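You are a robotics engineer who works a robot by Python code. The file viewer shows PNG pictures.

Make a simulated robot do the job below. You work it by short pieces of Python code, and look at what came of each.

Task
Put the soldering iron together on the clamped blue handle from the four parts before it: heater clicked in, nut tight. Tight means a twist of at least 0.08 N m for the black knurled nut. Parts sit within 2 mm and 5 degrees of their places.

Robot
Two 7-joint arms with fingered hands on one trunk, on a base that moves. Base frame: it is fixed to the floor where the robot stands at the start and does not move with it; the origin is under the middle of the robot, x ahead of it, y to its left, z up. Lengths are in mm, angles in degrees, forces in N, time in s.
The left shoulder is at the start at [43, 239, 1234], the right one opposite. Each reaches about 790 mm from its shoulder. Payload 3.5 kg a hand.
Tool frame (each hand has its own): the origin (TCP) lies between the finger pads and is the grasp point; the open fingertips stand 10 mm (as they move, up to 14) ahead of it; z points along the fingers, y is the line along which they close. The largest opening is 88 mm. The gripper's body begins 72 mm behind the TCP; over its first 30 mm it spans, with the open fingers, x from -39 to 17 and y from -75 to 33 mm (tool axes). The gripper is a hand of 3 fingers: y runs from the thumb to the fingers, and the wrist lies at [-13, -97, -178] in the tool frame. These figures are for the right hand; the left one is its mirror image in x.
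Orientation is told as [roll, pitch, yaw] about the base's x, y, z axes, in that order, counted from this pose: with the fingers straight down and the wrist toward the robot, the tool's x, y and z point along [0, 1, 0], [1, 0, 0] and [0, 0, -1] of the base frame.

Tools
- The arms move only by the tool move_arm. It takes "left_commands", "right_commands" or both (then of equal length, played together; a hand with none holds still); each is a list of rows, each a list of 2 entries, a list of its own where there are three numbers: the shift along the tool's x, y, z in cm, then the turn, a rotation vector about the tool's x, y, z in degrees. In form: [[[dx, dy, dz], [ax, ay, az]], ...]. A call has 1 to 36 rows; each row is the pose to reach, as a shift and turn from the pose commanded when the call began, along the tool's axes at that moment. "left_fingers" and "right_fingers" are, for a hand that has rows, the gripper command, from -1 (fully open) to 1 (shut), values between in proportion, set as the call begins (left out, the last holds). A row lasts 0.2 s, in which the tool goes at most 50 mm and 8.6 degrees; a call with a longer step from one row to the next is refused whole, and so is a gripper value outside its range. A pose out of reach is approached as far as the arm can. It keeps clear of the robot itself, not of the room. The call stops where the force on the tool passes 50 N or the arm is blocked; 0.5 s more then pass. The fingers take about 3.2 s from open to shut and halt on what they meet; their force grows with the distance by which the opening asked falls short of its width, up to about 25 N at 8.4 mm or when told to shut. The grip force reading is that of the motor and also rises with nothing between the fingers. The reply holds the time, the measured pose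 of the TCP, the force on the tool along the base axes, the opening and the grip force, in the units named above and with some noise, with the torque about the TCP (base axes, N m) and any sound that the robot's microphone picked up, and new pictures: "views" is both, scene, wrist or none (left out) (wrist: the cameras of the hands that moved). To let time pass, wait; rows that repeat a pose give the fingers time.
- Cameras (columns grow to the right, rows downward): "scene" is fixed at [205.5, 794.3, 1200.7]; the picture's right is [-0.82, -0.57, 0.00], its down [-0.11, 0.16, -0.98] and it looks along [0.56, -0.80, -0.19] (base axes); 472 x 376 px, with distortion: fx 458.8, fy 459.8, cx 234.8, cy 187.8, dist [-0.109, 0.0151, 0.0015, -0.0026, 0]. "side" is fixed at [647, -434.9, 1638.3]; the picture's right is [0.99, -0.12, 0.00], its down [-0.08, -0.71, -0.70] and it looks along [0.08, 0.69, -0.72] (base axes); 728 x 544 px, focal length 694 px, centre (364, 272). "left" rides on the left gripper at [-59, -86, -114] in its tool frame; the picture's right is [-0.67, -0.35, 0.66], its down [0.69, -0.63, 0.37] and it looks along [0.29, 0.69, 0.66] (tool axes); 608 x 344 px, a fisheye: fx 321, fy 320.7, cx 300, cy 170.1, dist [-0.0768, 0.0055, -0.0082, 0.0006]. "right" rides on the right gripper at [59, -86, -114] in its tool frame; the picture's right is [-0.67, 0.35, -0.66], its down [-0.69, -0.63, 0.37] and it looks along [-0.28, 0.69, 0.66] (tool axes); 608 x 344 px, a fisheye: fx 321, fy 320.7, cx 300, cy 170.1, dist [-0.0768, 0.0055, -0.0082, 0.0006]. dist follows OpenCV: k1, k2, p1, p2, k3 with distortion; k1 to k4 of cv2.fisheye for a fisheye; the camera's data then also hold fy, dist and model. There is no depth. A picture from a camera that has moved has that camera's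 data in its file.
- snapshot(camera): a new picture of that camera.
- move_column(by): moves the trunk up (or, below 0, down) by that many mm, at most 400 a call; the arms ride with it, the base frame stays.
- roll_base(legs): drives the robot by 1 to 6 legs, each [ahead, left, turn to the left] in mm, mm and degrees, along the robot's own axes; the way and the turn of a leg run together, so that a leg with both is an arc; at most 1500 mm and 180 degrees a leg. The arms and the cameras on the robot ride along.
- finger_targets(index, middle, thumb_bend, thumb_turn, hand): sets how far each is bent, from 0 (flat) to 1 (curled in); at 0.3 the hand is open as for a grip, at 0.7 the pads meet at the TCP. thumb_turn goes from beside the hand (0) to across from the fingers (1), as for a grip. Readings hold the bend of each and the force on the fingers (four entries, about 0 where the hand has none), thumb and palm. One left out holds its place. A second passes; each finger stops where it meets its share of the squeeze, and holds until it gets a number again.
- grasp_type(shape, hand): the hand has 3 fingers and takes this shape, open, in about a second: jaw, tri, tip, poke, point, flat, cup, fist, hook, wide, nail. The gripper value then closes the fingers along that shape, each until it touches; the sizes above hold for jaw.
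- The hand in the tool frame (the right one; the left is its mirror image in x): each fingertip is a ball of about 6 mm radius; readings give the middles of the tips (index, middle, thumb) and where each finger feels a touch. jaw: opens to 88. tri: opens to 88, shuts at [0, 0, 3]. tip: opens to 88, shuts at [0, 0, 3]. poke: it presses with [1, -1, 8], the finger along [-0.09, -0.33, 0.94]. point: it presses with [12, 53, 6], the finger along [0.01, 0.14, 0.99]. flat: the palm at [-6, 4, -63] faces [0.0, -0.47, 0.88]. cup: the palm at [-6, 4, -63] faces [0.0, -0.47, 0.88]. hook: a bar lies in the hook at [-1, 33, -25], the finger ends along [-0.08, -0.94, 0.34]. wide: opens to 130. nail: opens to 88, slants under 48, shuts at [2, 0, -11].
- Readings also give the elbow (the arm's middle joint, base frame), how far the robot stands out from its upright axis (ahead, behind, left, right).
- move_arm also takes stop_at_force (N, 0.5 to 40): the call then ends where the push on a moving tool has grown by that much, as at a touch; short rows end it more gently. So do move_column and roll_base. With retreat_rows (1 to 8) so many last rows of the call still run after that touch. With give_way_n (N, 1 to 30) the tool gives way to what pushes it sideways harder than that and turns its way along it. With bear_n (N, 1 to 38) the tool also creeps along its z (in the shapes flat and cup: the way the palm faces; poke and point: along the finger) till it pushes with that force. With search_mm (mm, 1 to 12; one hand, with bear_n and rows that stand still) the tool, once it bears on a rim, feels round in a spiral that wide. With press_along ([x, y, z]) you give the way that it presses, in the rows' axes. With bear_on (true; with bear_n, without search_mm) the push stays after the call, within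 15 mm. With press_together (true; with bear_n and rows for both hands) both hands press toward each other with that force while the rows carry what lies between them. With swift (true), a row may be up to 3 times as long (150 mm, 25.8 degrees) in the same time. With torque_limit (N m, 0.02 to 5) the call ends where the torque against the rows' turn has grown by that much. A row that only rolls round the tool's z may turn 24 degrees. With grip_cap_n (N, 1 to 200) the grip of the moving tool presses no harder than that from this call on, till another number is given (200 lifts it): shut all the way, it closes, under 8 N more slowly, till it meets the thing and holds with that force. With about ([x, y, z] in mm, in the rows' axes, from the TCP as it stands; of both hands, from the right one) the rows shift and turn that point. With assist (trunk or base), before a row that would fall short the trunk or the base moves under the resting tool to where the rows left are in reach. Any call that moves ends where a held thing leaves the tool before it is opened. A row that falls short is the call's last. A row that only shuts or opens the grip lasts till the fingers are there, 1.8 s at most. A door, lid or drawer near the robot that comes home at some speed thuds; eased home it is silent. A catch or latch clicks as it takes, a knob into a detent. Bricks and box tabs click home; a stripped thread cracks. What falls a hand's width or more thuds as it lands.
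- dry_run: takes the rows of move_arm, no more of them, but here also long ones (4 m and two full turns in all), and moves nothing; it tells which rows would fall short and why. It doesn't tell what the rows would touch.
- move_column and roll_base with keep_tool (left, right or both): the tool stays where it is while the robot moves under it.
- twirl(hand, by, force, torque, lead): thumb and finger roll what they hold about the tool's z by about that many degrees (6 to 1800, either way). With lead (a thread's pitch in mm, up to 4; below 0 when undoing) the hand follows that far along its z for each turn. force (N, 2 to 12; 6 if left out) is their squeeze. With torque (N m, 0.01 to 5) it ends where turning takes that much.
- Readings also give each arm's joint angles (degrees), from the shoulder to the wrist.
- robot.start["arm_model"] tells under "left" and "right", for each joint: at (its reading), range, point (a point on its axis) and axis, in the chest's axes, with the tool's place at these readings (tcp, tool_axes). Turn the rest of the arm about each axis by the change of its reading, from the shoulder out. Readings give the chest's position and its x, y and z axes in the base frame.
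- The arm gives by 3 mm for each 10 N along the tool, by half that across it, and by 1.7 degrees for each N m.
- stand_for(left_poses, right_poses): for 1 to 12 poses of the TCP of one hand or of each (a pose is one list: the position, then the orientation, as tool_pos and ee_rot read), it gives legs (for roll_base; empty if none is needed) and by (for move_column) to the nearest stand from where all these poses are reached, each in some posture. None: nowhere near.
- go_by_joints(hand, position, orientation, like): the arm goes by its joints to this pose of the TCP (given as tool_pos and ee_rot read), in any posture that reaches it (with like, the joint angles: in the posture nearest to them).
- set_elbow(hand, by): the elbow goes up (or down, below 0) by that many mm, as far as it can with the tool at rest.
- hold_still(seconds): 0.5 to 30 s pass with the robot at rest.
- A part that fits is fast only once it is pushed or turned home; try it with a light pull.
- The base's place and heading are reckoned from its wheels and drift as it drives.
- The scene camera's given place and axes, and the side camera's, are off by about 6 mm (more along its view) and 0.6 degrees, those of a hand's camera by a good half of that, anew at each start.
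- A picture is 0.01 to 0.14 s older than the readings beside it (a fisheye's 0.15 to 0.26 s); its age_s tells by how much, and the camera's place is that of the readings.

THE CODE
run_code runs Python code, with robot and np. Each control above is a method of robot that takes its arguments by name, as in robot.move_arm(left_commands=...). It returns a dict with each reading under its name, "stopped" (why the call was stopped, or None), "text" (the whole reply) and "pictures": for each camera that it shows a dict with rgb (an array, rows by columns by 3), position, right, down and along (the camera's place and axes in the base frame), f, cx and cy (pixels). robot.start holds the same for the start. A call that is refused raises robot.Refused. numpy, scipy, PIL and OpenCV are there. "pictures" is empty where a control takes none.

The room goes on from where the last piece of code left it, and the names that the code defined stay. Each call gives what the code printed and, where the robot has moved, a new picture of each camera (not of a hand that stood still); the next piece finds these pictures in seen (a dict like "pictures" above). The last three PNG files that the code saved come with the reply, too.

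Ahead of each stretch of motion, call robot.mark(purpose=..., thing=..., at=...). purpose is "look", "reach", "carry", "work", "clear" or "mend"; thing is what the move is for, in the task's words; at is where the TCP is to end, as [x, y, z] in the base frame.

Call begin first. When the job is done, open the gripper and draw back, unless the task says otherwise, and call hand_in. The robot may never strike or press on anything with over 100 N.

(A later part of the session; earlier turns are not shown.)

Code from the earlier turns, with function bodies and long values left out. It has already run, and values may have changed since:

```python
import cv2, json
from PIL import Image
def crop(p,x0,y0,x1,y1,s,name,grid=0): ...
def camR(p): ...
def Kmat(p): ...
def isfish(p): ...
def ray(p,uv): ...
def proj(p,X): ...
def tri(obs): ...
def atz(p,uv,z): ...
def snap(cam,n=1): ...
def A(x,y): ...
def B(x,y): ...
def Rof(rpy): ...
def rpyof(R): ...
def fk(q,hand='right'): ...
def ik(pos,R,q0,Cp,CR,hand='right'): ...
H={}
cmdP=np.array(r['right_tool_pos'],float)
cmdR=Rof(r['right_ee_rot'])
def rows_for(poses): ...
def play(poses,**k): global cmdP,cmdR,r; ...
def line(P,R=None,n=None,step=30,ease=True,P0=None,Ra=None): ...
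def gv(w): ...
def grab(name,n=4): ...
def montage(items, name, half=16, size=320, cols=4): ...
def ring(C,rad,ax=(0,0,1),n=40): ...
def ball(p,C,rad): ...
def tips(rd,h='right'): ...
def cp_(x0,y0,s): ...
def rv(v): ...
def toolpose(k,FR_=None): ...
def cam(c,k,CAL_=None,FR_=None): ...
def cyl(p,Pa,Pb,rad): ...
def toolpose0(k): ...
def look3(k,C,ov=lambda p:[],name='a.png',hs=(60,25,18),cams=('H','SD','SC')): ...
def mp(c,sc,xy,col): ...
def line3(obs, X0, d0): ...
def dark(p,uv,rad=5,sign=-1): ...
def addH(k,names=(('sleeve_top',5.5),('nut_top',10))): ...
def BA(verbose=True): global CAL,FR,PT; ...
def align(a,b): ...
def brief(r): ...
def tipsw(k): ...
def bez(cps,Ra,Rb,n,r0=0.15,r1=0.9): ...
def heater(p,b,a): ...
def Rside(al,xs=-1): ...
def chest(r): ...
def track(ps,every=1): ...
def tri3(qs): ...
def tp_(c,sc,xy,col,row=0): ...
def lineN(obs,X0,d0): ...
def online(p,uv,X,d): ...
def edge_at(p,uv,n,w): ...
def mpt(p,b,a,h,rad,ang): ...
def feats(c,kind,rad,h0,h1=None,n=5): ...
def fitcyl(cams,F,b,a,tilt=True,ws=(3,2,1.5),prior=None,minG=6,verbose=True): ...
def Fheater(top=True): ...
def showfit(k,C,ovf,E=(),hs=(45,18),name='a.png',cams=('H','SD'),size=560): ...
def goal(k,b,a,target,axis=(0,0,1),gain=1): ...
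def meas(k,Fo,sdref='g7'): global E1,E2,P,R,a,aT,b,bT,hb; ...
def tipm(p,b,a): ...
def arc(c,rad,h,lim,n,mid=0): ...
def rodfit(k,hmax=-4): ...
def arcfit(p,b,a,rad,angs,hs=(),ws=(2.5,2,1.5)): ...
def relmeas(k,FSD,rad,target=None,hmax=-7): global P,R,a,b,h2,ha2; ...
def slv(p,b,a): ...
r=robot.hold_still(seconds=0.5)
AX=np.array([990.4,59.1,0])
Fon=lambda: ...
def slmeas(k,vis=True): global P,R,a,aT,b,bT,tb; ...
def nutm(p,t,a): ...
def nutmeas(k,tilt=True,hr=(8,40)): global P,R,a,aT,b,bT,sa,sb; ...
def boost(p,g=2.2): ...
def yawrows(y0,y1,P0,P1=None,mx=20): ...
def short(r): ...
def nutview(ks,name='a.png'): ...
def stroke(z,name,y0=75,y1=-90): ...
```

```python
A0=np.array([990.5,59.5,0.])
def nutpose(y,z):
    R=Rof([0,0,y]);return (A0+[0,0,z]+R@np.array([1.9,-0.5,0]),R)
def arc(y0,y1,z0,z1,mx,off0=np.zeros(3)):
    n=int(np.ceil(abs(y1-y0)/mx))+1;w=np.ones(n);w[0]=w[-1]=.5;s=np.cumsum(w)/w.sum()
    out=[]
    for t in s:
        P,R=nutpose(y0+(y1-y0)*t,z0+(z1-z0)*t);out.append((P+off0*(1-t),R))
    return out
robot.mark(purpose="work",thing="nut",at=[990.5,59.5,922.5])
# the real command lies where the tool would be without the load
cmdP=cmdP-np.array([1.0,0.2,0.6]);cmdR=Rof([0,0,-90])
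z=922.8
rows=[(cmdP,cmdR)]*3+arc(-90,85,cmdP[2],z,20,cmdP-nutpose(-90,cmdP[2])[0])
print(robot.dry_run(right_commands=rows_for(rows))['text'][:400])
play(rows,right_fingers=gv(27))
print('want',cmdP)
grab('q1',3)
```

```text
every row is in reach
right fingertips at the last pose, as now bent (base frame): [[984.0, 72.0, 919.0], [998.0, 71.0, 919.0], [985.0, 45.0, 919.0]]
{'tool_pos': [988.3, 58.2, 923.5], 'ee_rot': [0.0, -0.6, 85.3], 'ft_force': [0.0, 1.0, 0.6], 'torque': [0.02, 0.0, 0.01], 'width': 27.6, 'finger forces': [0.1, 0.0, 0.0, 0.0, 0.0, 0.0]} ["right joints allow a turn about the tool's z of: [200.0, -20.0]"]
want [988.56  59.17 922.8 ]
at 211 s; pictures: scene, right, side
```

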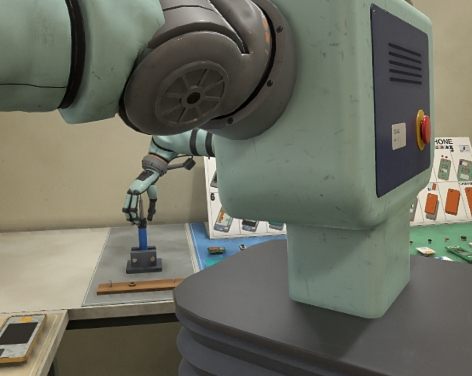

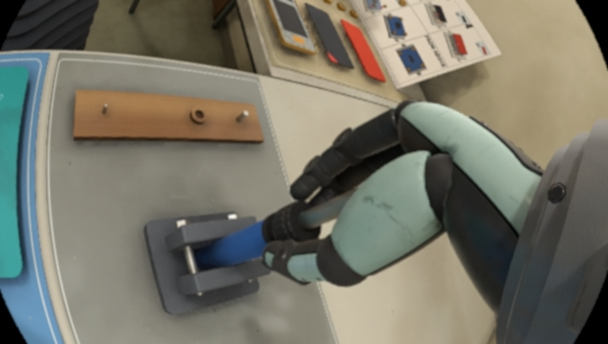

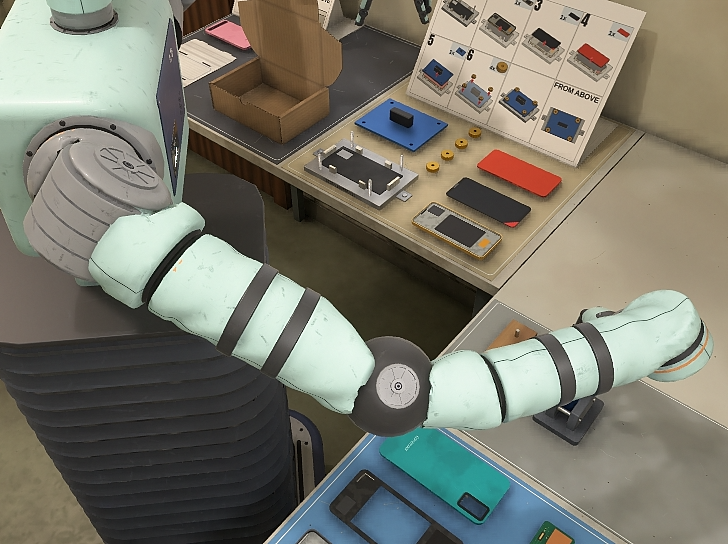

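```python
cmdP=cmdP+np.array([-0.1,-0.5,0.4])
z=922.6
play([nutpose(85,z)]*4,right_fingers=1,grip_cap_n=10)
print(r.get('right_touch'))
grab('q2',3)
play(arc(85,-95,z,z-0.7,14),torque_limit=0.12)
print(r['stopped'],r.get('right_touch'))
grab('q3',3)
nutview(['q1','q2','q3'])
```

```text
{'tool_pos': [987.6, 59.9, 921.8], 'ee_rot': [-0.1, -0.5, 85.1], 'ft_force': [-0.2, 2.4, 0.2], 'torque': [0.04, 0.01, 0.04], 'width': 17.4, 'finger forces': [3.1, 3.8, 0.1, 0.0, 4.9, 0.1]} ["right joints allow a turn about the tool's z of: [200.0, -20.0]"]
[[2.5, 9.5, 3.6], [-8.1, 10.0, 4.2], [-1.2, -10.4, 1.5]]
{'tool_pos': [993.5, 57.6, 921.5], 'ee_rot': [0.3, 0.0, -95.0], 'ft_force': [4.6, -0.9, -0.3], 'torque': [0.0, 0.0, 0.03], 'width': 14.9, 'finger forces': [5.1, 4.6, 0.1, 0.0, 8.5, 0.1]} ["right joints allow a turn about the tool's z of: [20.0, -200.0]"]
None [[3.0, 8.5, 3.3], [-8.5, 9.6, 3.1], [-0.8, -11.2, 1.5]]
at 216 s; pictures: scene, right, side, a.png
```

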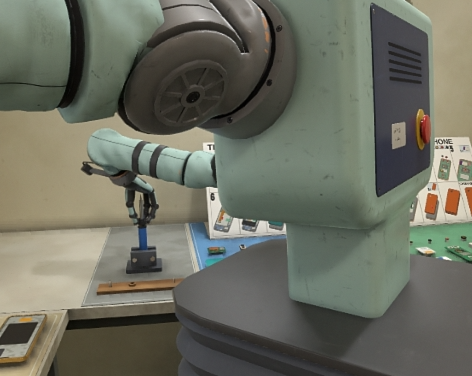

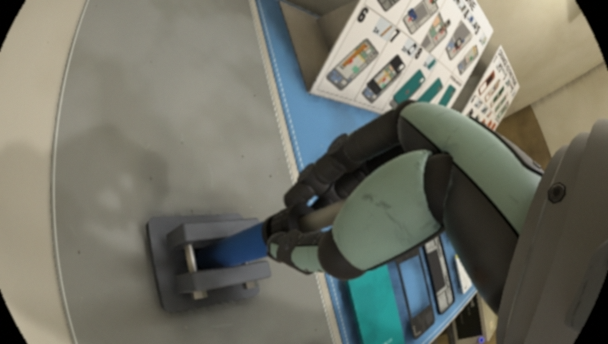

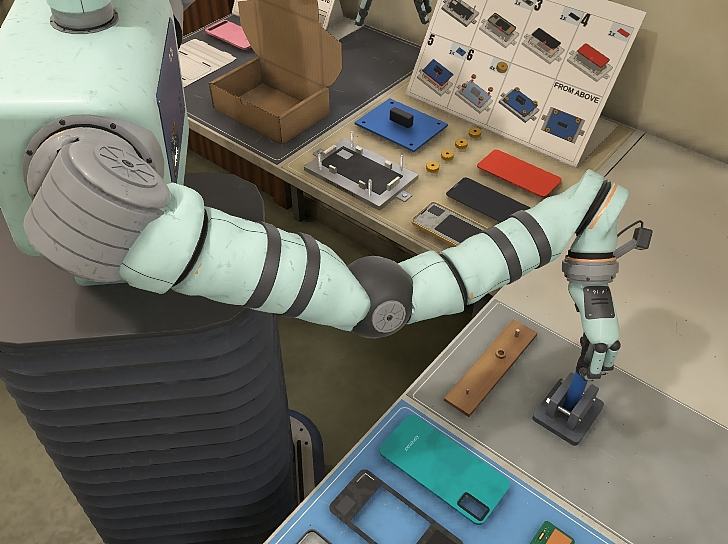

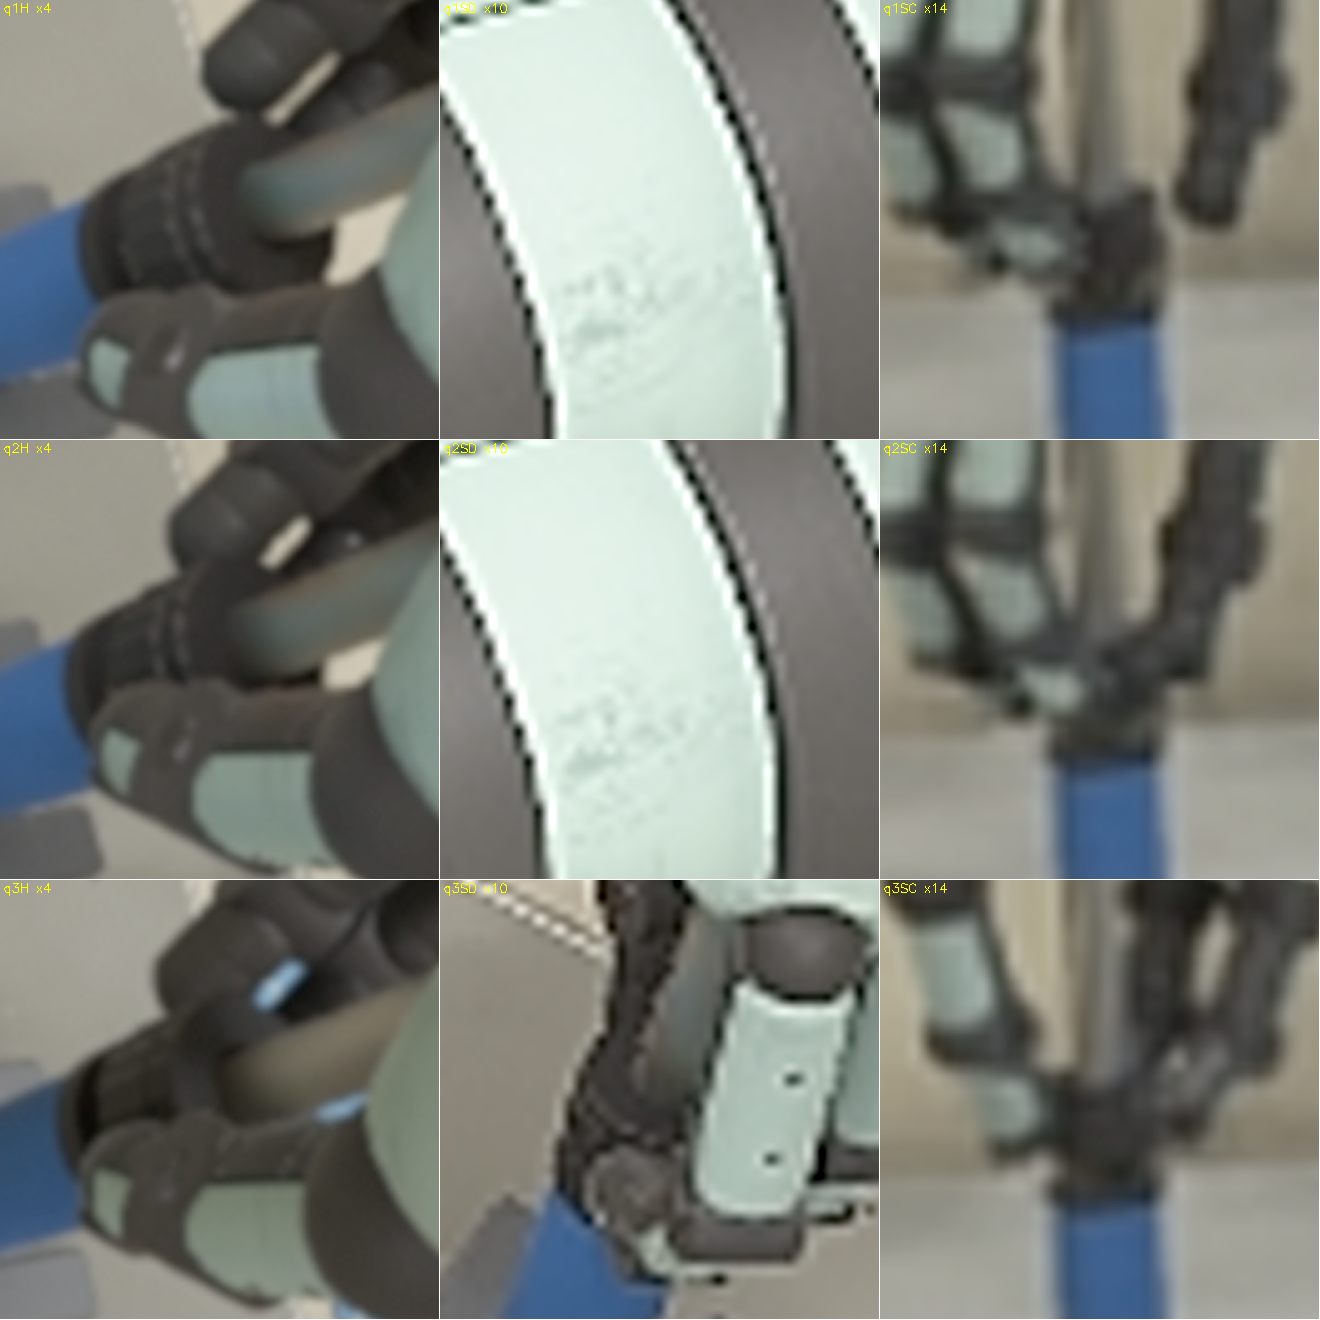

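```python
def rect(c,k,z0=895,z1=940,w=18,s=10,g=0.55,mx=150):
    p=cam(c,k);v=np.array(p['position'])-(AX+[0,0,915]);v[2]=0;v/=np.linalg.norm(v);u=np.cross([0,0,1],v)
    us=np.arange(-w,w,1/s);zs=np.arange(z1,z0,-1/s);U,ZZ=np.meshgrid(us,zs)
    Rr=10.3;D=np.sqrt(np.clip(Rr**2-U**2,0,None))
    Pts=np.array([AX[0],AX[1],0])+U[...,None]*u+D[...,None]*v+ZZ[...,None]*np.array([0,0,1.])
    uv=np.array(proj(p,Pts.reshape(-1,3))).reshape(*U.shape,2).astype(np.float32)
    t=cv2.remap(p['rgb'],uv[...,0],uv[...,1],cv2.INTER_CUBIC)
    t=(255*np.clip(t/mx,0,1)**g).astype(np.uint8)
    for z in range(z0,z1,5):
        y=int((z1-z)*s);cv2.line(t,(0,y),(14,y),(255,255,0),1);cv2.putText(t,str(z),(16,y+4),0,.35,(255,255,0),1)
    cv2.putText(t,k+c,(150,14),0,.5,(255,0,0),1)
    return t
print(AX)
ks=['n6','w0','w2','w3'];k2=['q1','w1','w4','q3']
Image.fromarray(np.vstack([np.hstack([rect('H',k,g=1,mx=110) for k in kk]) for kk in (ks,k2)])).save('a.png')
Image.fromarray(np.vstack([np.hstack([rect('SC',k,g=1,mx=150) for k in kk]) for kk in (ks,k2)])).save('b.png')
```

```text
[990.4  59.1   0. ]
at 216 s; pictures: a.png, b.png
```

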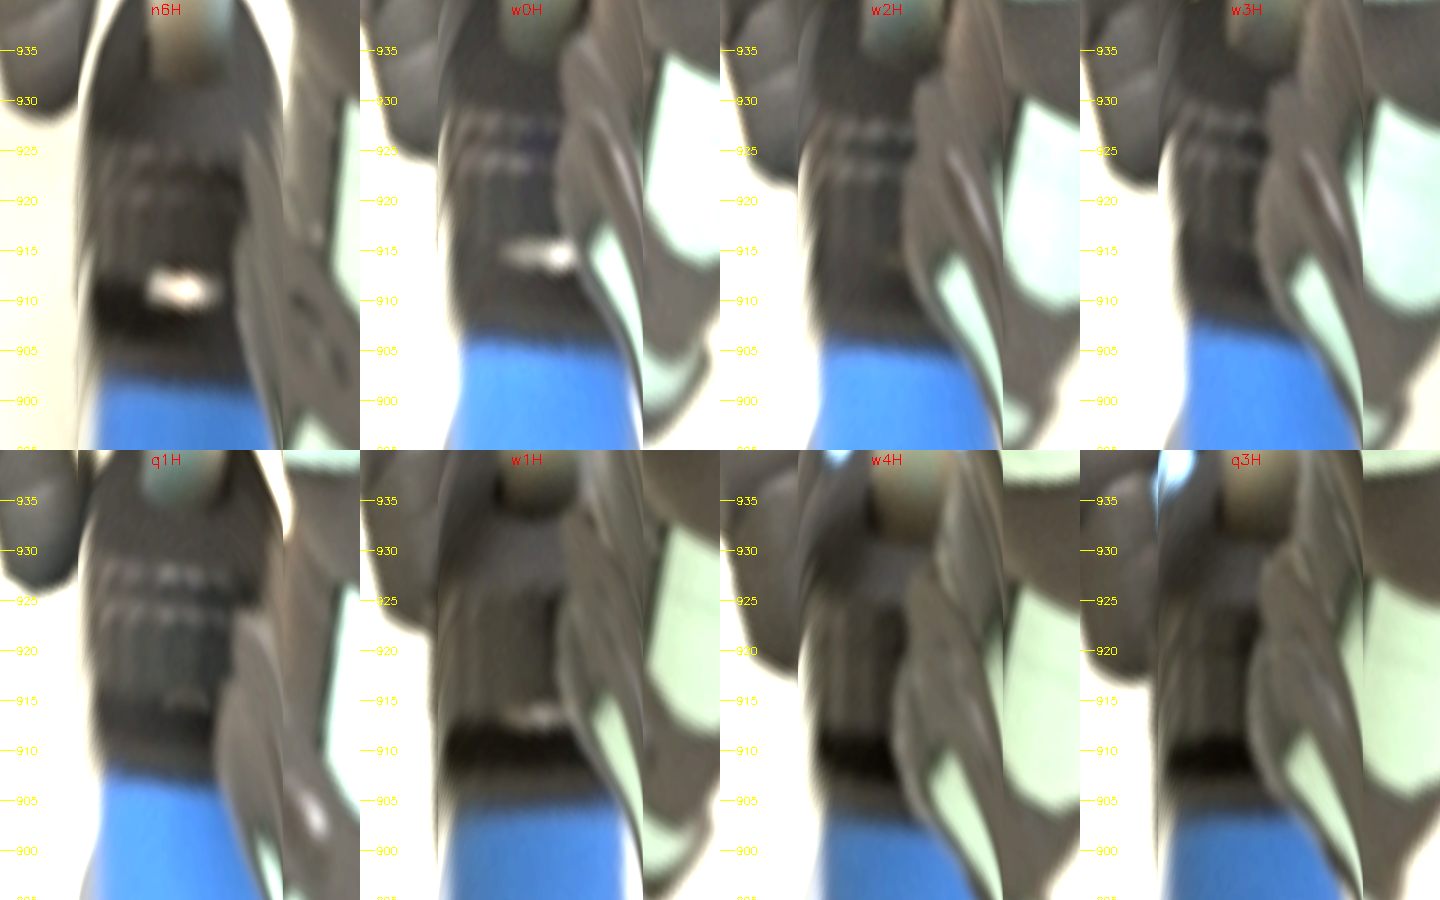

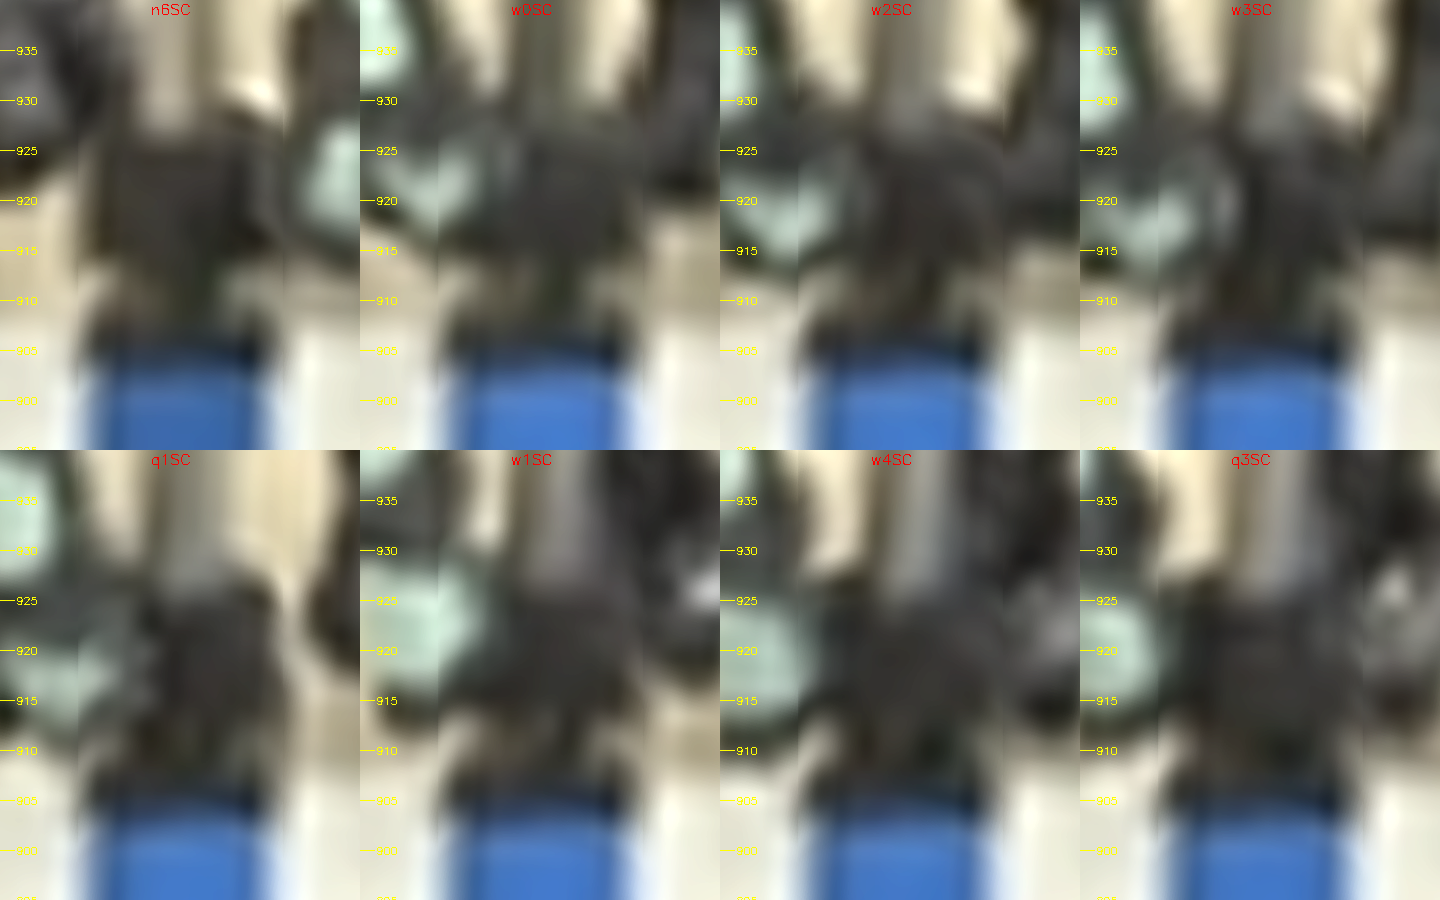

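```python
def prof(c,k,u0=-5,u1=0,z0=895,z1=935,dax=np.zeros(3)):
    p=cam(c,k);v=np.array(p['position'])-(AX+[0,0,915]);v[2]=0;v/=np.linalg.norm(v);u=np.cross([0,0,1],v)
    us=np.arange(u0,u1,.2);zs=np.arange(z0,z1,.05);U,ZZ=np.meshgrid(us,zs)
    D=np.sqrt(np.clip(10.3**2-U**2,0,None))
    Pts=AX+dax+U[...,None]*u+D[...,None]*v+ZZ[...,None]*np.array([0,0,1.])
    uv=np.array(proj(p,Pts.reshape(-1,3))).reshape(*U.shape,2).astype(np.float32)
    t=cv2.remap(p['rgb'].astype(np.float32),uv[...,0],uv[...,1],cv2.INTER_CUBIC)
    return zs,t.mean(1)
def blue_edge(zs,t):
    b=t[:,2]-t[:,0];hi=np.median(b[zs<899]);lo=np.median(b[(zs>910)&(zs<920)])
    i=np.argmax(b<(hi+lo)/2);return zs[i]
def plotprofs(groups,name='a.png'):
    ims=[]
    cols=[(255,0,0),(0,150,0),(0,0,255),(200,120,0),(160,0,160),(0,160,160),(0,0,0),(120,120,120)]
    for ks in groups:
        im=np.full((400,1300,3),255,np.uint8)
        for d in range(0,32):
            cv2.line(im,(d*40,0),(d*40,400),(225,225,225),1);cv2.putText(im,str(d),(d*40+2,395),0,.4,(0,0,0),1)
        for j,k in enumerate(ks):
            zs,t=prof('H',k);e=blue_edge(zs,t);g=t[:,:2].mean(1)
            pts=np.c_[(zs-e)*40,400-(g-10)*6.5]
            cv2.polylines(im,[np.round(pts).astype(np.int32)],False,cols[j%8],1,cv2.LINE_AA);cv2.putText(im,f'{k} {e:.1f}',(1150,20+18*j),0,.5,cols[j%8],1)
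        ims.append(im)
    Image.fromarray(np.vstack(ims)).save(name)
plotprofs([['w0','w2','w3','q1','q2'],['w1','w4','q0','q3']])
```

```text
at 216 s; pictures: a.png
```

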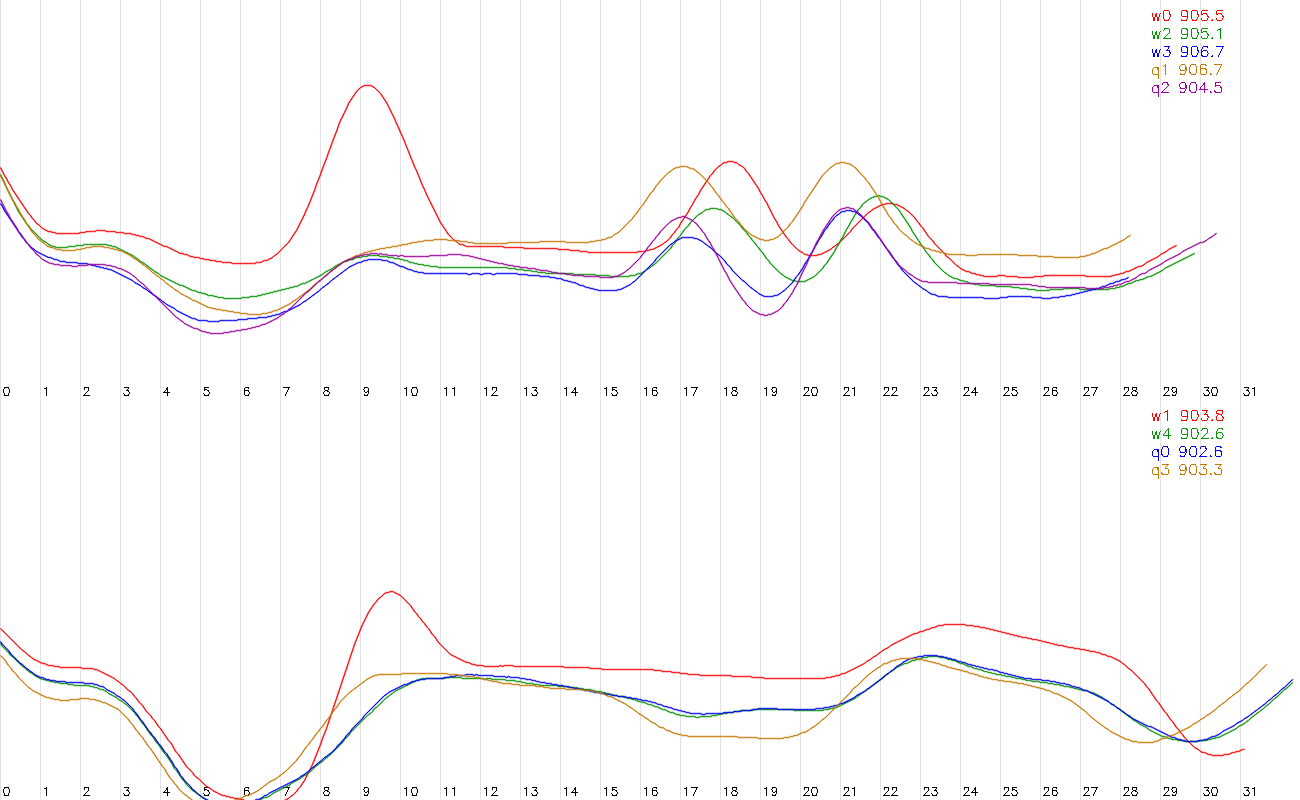

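```python
def stroke2(z,name,y0=85,y1=-95,tl=0.12):
    yc=rpyof(cmdR)[2]
    play([(cmdP,cmdR)]*3+arc(yc,y0,cmdP[2],z,20,cmdP-nutpose(yc,cmdP[2])[0]),right_fingers=gv(25))
    if r['stopped']: return False
    play([(cmdP,cmdR)]*4,right_fingers=1,grip_cap_n=10)
    grab(name+'a',2)
    play(arc(y0,y1,z,z-0.5,14),torque_limit=tl)
    print('   ',r['stopped'],r.get('right_touch'))
    grab(name+'b',2)
    return (not r['stopped']) and r['right_finger forces'][-1]<1.0 and abs(r['right_torque'][2])<0.09
for i,z in ((5,922.6),(6,922.3)):
    ok=stroke2(z,f'u{i}')
    if not ok: break
print(i,ok)
plotprofs([['w0','q2']+[f'u{j}a' for j in range(5,i+1)],['w1','q3']+[f'u{j}b' for j in range(5,i+1)]])
```

```text
{'tool_pos': [987.5, 57.8, 922.9], 'ee_rot': [-0.2, -0.6, 85.4], 'ft_force': [0.1, -0.1, 0.9], 'torque': [0.04, 0.02, 0.01], 'width': 25.3, 'finger forces': [0.0, 0.0, 0.0, 0.0, 0.0, 0.1]} ["right joints allow a turn about the tool's z of: [200.0, -20.0]"]
{'tool_pos': [987.7, 58.2, 922.6], 'ee_rot': [-0.2, -0.5, 85.3], 'ft_force': [-1.3, -0.4, 0.1], 'torque': [0.01, -0.02, 0.02], 'width': 16.8, 'finger forces': [2.7, 2.8, 0.1, 0.1, 5.3, 0.1]} ["right joints allow a turn about the tool's z of: [200.0, -20.0]"]
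{'tool_pos': [994.0, 60.0, 922.1], 'ee_rot': [0.1, 0.1, -94.8], 'ft_force': [5.6, 1.2, 1.3], 'torque': [0.01, 0.0, 0.03], 'width': 17.2, 'finger forces': [6.3, 3.1, 0.0, 0.0, 9.2, 0.1]} ["right joints allow a turn about the tool's z of: [20.0, -200.0]"]
    None [[3.5, 10.6, 2.9], [-8.1, 9.4, 2.9], [-0.9, -10.5, 1.6]]
{'tool_pos': [988.3, 58.9, 922.2], 'ee_rot': [0.1, -0.6, 85.4], 'ft_force': [0.6, 0.4, 0.6], 'torque': [0.01, 0.02, 0.0], 'width': 26.8, 'finger forces': [0.0, 0.1, 0.0, 0.0, 0.0, 0.1]} ["right joints allow a turn about the tool's z of: [200.0, -20.0]"]
{'tool_pos': [988.0, 58.4, 922.0], 'ee_rot': [0.2, -0.5, 85.2], 'ft_force': [-0.2, 0.8, 0.2], 'torque': [0.01, -0.01, 0.02], 'width': 16.8, 'finger forces': [2.3, 3.7, 0.1, 0.0, 5.0, 0.0]} ["right joints allow a turn about the tool's z of: [200.0, -20.0]"]
{'tool_pos': [994.2, 59.2, 920.7], 'ee_rot': [0.3, 0.0, -94.7], 'ft_force': [4.1, 1.5, 0.4], 'torque': [-0.01, -0.02, 0.02], 'width': 17.2, 'finger forces': [4.6, 3.6, 0.0, 0.0, 9.3, 0.0]} ["right joints allow a turn about the tool's z of: [20.0, -200.0]"]
    None [[4.0, 8.6, 2.5], [-6.8, 10.6, 2.8], [-1.1, -11.7, 2.2]]
6 True
at 235 s; pictures: scene, side, a.png
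```

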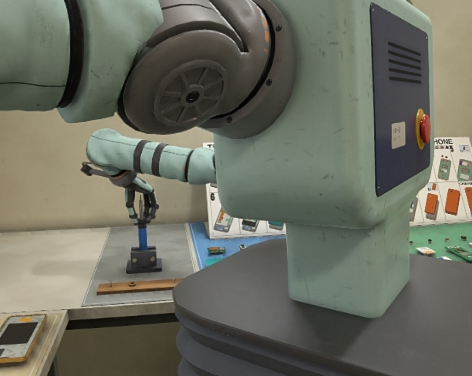

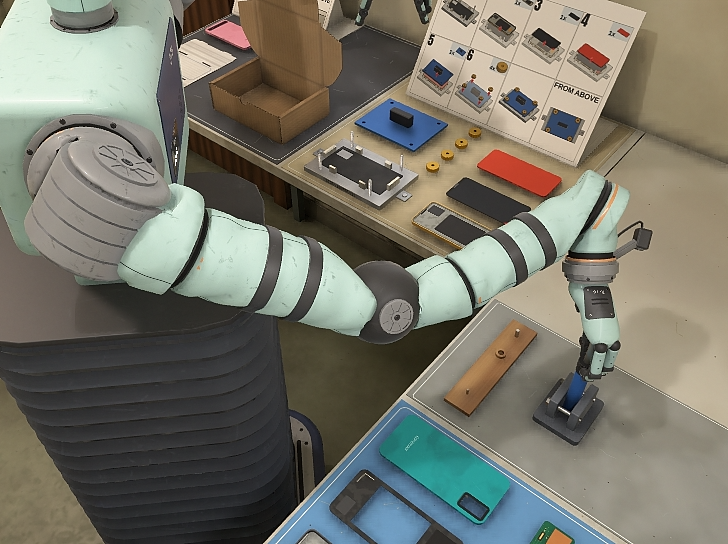

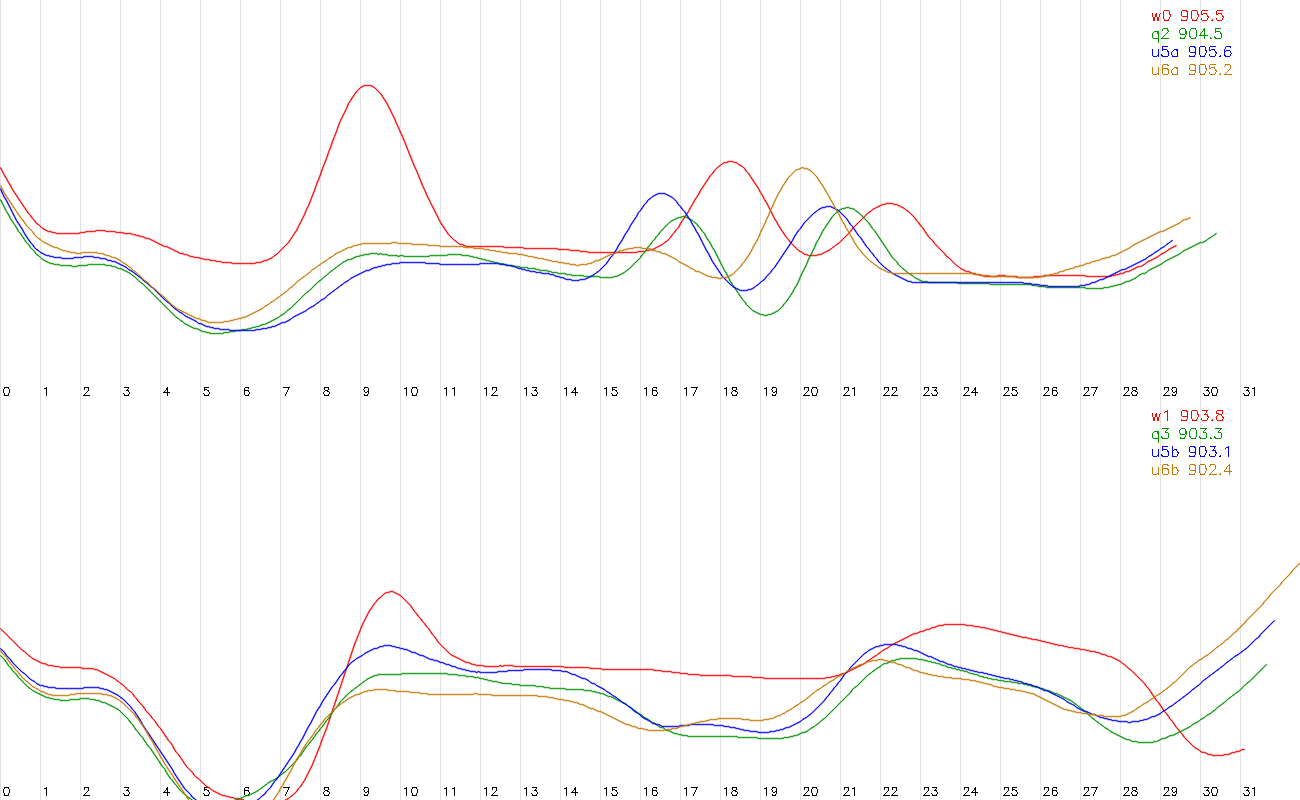

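```python
A0=np.array([990.8,59.6,0.])
def nutpose(y,z):
    R=Rof([0,0,y]);return (A0+[0,0,z]+R@np.array([2.3,-0.6,0]),R)
for i,z in ((7,922.3),(8,922.2)):
    ok=stroke2(z,f'u{i}')
    if not ok: break
print(i,ok)
plotprofs([['w0','u6a']+[f'u{j}a' for j in range(7,i+1)],['w1','u6b']+[f'u{j}b' for j in range(7,i+1)]])
nutview([f'u{i}a',f'u{i}b'],'b.png')
```

```text
{'tool_pos': [989.3, 58.6, 922.4], 'ee_rot': [-0.2, -0.7, 85.5], 'ft_force': [-0.2, -0.4, 0.3], 'torque': [-0.02, 0.02, 0.0], 'width': 23.8, 'finger forces': [0.0, 0.1, 0.0, 0.0, 0.0, 0.1]} ["right joints allow a turn about the tool's z of: [200.0, -20.0]"]
{'tool_pos': [989.1, 58.7, 922.2], 'ee_rot': [-0.1, -0.3, 85.3], 'ft_force': [-2.4, 2.3, -0.5], 'torque': [-0.01, -0.02, -0.01], 'width': 14.9, 'finger forces': [5.4, 3.5, 0.0, 0.0, 6.9, 0.0]} ["right joints allow a turn about the tool's z of: [200.0, -20.0]"]
{'tool_pos': [995.3, 59.1, 919.6], 'ee_rot': [0.3, 0.2, -95.0], 'ft_force': [4.2, -0.4, 0.7], 'torque': [0.0, -0.01, 0.05], 'width': 12.7, 'finger forces': [6.9, 4.6, 0.0, 0.0, 8.7, 0.0]} ["right joints allow a turn about the tool's z of: [20.0, -200.0]"]
    None [[3.5, 9.0, 3.8], [-8.3, 9.3, 3.1], [-0.7, -9.8, 2.5]]
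{'tool_pos': [988.0, 59.0, 922.5], 'ee_rot': [0.0, -0.5, 85.6], 'ft_force': [0.5, -0.1, 0.6], 'torque': [0.03, -0.01, 0.05], 'width': 22.2, 'finger forces': [0.0, 0.1, 0.0, 0.0, 0.0, 0.1]} ["right joints allow a turn about the tool's z of: [200.0, -20.0]"]
{'tool_pos': [987.7, 58.8, 922.0], 'ee_rot': [0.0, -0.4, 85.5], 'ft_force': [-0.4, 0.2, -0.6], 'torque': [0.0, 0.02, 0.02], 'width': 13.4, 'finger forces': [3.3, 3.6, 0.0, 0.0, 6.4, 0.0]} ["right joints allow a turn about the tool's z of: [200.0, -20.0]"]
{'tool_pos': [994.8, 58.9, 920.4], 'ee_rot': [0.3, 0.3, -94.6], 'ft_force': [5.1, 1.3, 0.2], 'torque': [-0.03, -0.05, -0.01], 'width': 11.7, 'finger forces': [6.9, 3.8, 0.0, 0.0, 10.8, 0.1]} ["right joints allow a turn about the tool's z of: [20.0, -200.0]"]
    None [[3.5, 8.8, 3.7], [-8.0, 10.4, 4.2], [-1.0, -10.6, 2.6]]
8 True
at 254 s; pictures: scene, right, side, a.png, b.png
```

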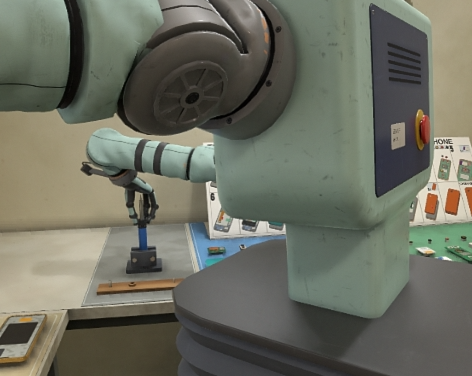

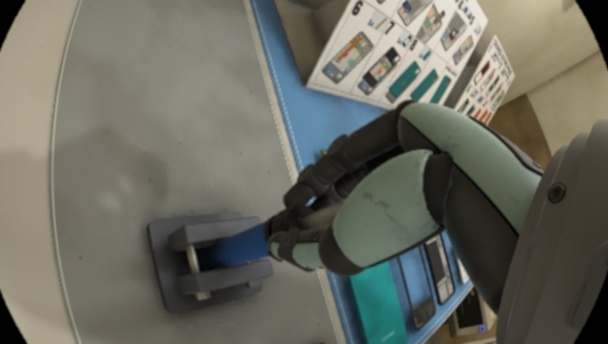

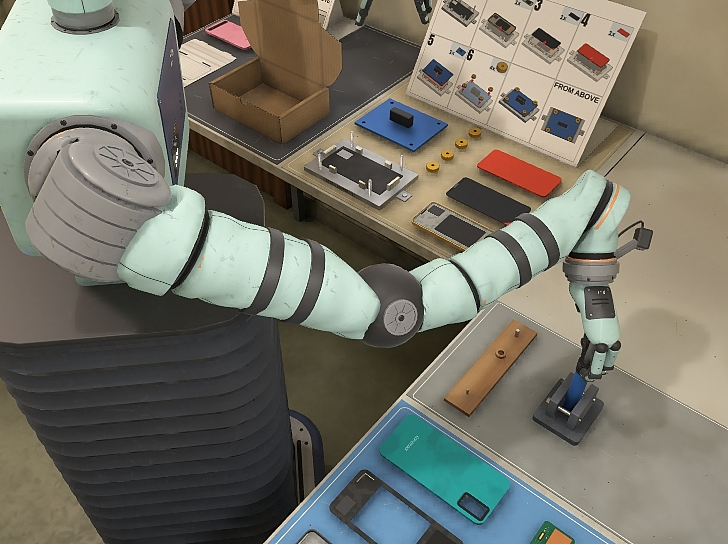

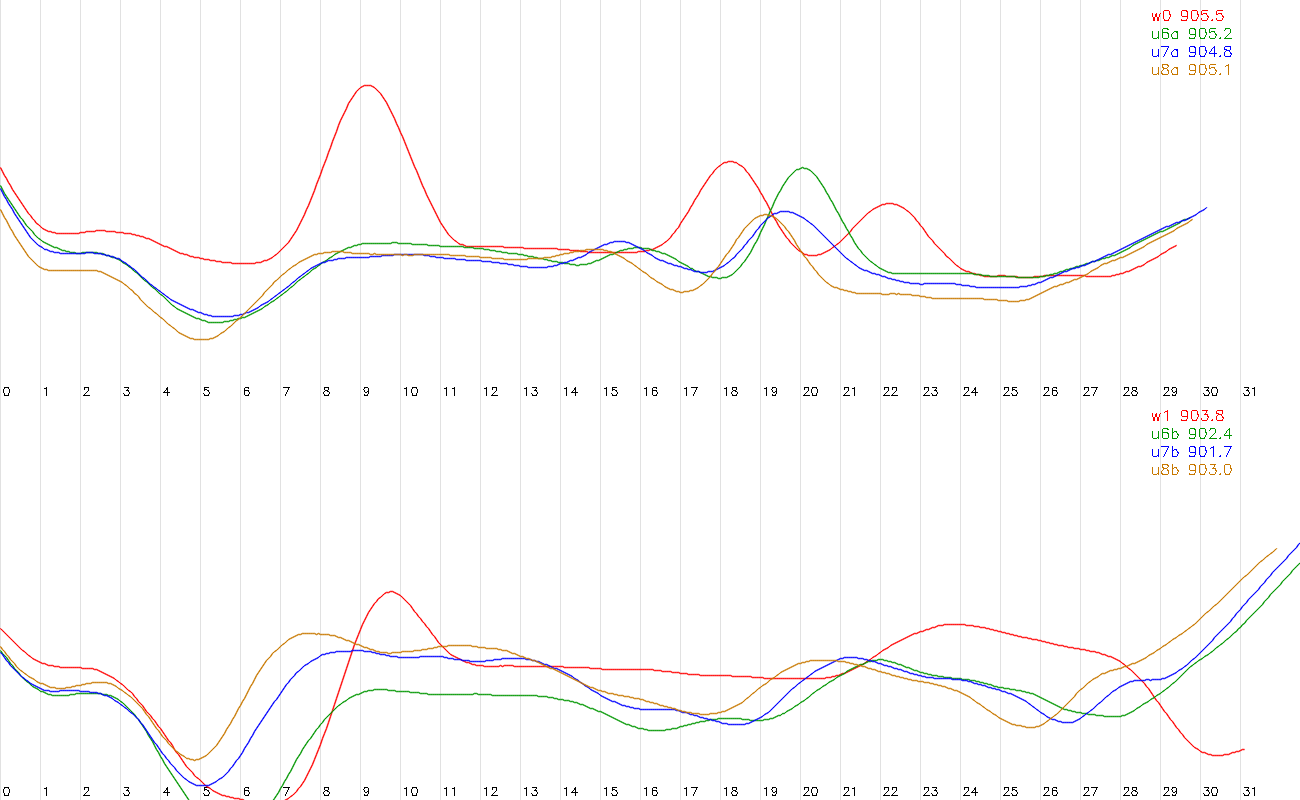

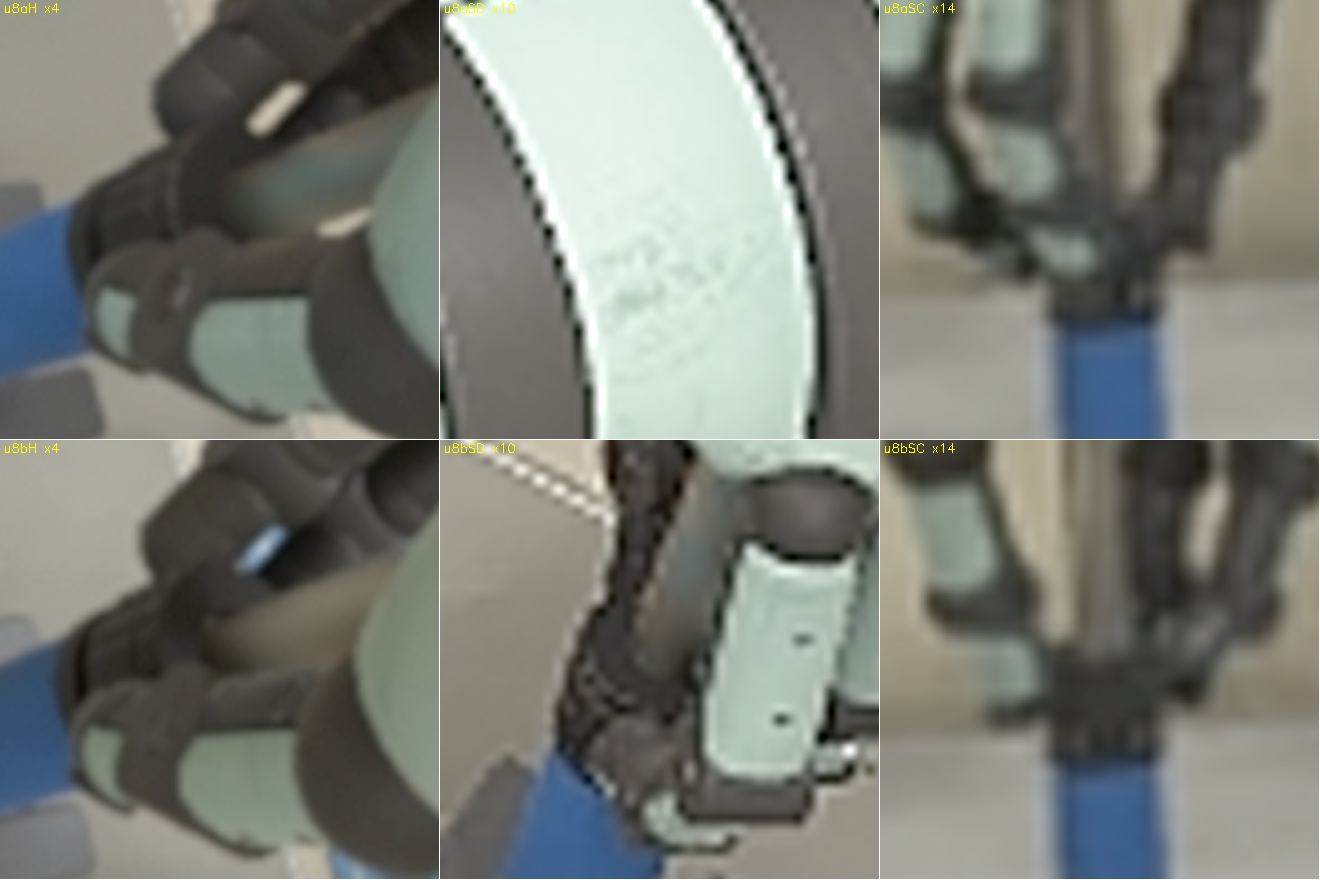

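```python
def stroke2(z,name,y0=85,y1=-95,tl=0.12,mx=12):
    yc=rpyof(cmdR)[2]
    play([(cmdP,cmdR)]*3+arc(yc,y0,cmdP[2],z,20,cmdP-nutpose(yc,cmdP[2])[0]),right_fingers=gv(26))
    if r['stopped']: return False
    play([(cmdP,cmdR)]*4,right_fingers=1,grip_cap_n=10)
    grab(name+'a',2)
    play(arc(y0,y1,z,z-0.4,mx),torque_limit=tl)
    print('   ',r['stopped'],r.get('right_touch'))
    grab(name+'b',2)
    return (not r['stopped']) and r['right_finger forces'][-1]<1.0 and abs(r['right_torque'][2])<0.08
for i,z in ((9,922.0),(10,921.7)):
    ok=stroke2(z,f'u{i}')
    if not ok: break
print(i,ok)
plotprofs([['w0','u8a']+[f'u{j}a' for j in range(9,i+1)],['w1','u8b']+[f'u{j}b' for j in range(9,i+1)]])
nutview([f'u{i}a',f'u{i}b'],'b.png')
```

```text
{'tool_pos': [987.5, 59.8, 921.6], 'ee_rot': [0.1, -0.5, 85.4], 'ft_force': [0.6, 0.1, 0.2], 'torque': [0.04, -0.03, 0.02], 'width': 26.7, 'finger forces': [0.0, 0.0, 0.0, 0.0, 0.0, 0.0]} ["right joints allow a turn about the tool's z of: [200.0, -20.0]"]
{'tool_pos': [987.6, 60.3, 921.4], 'ee_rot': [0.1, -0.4, 85.4], 'ft_force': [-1.3, 1.1, -1.0], 'torque': [-0.01, -0.02, -0.01], 'width': 17.1, 'finger forces': [3.9, 2.7, 0.0, 0.0, 5.0, 0.0]} ["right joints allow a turn about the tool's z of: [200.0, -20.0]"]
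{'tool_pos': [995.7, 66.1, 922.4], 'ee_rot': [1.0, -0.4, -34.9], 'ft_force': [5.4, 6.1, -0.2], 'torque': [0.01, -0.02, 0.11], 'width': 13.4, 'finger forces': [2.7, 8.1, 0.0, 0.1, 7.4, 0.0]} ["right joints allow a turn about the tool's z of: [80.0, -140.0]", 'stopped in row 11 (right hand): the torque grew by the amount asked; the commanded pose is now the measured one']
    stopped in row 11 (right hand): the torque grew by the amount asked; the commanded pose is now the measured one [[1.0, 5.6, 1.9], [-10.5, 10.9, 4.4], [-1.3, -7.7, 2.1]]
9 False
at 264 s; pictures: scene, right, side, a.png, b.png
```

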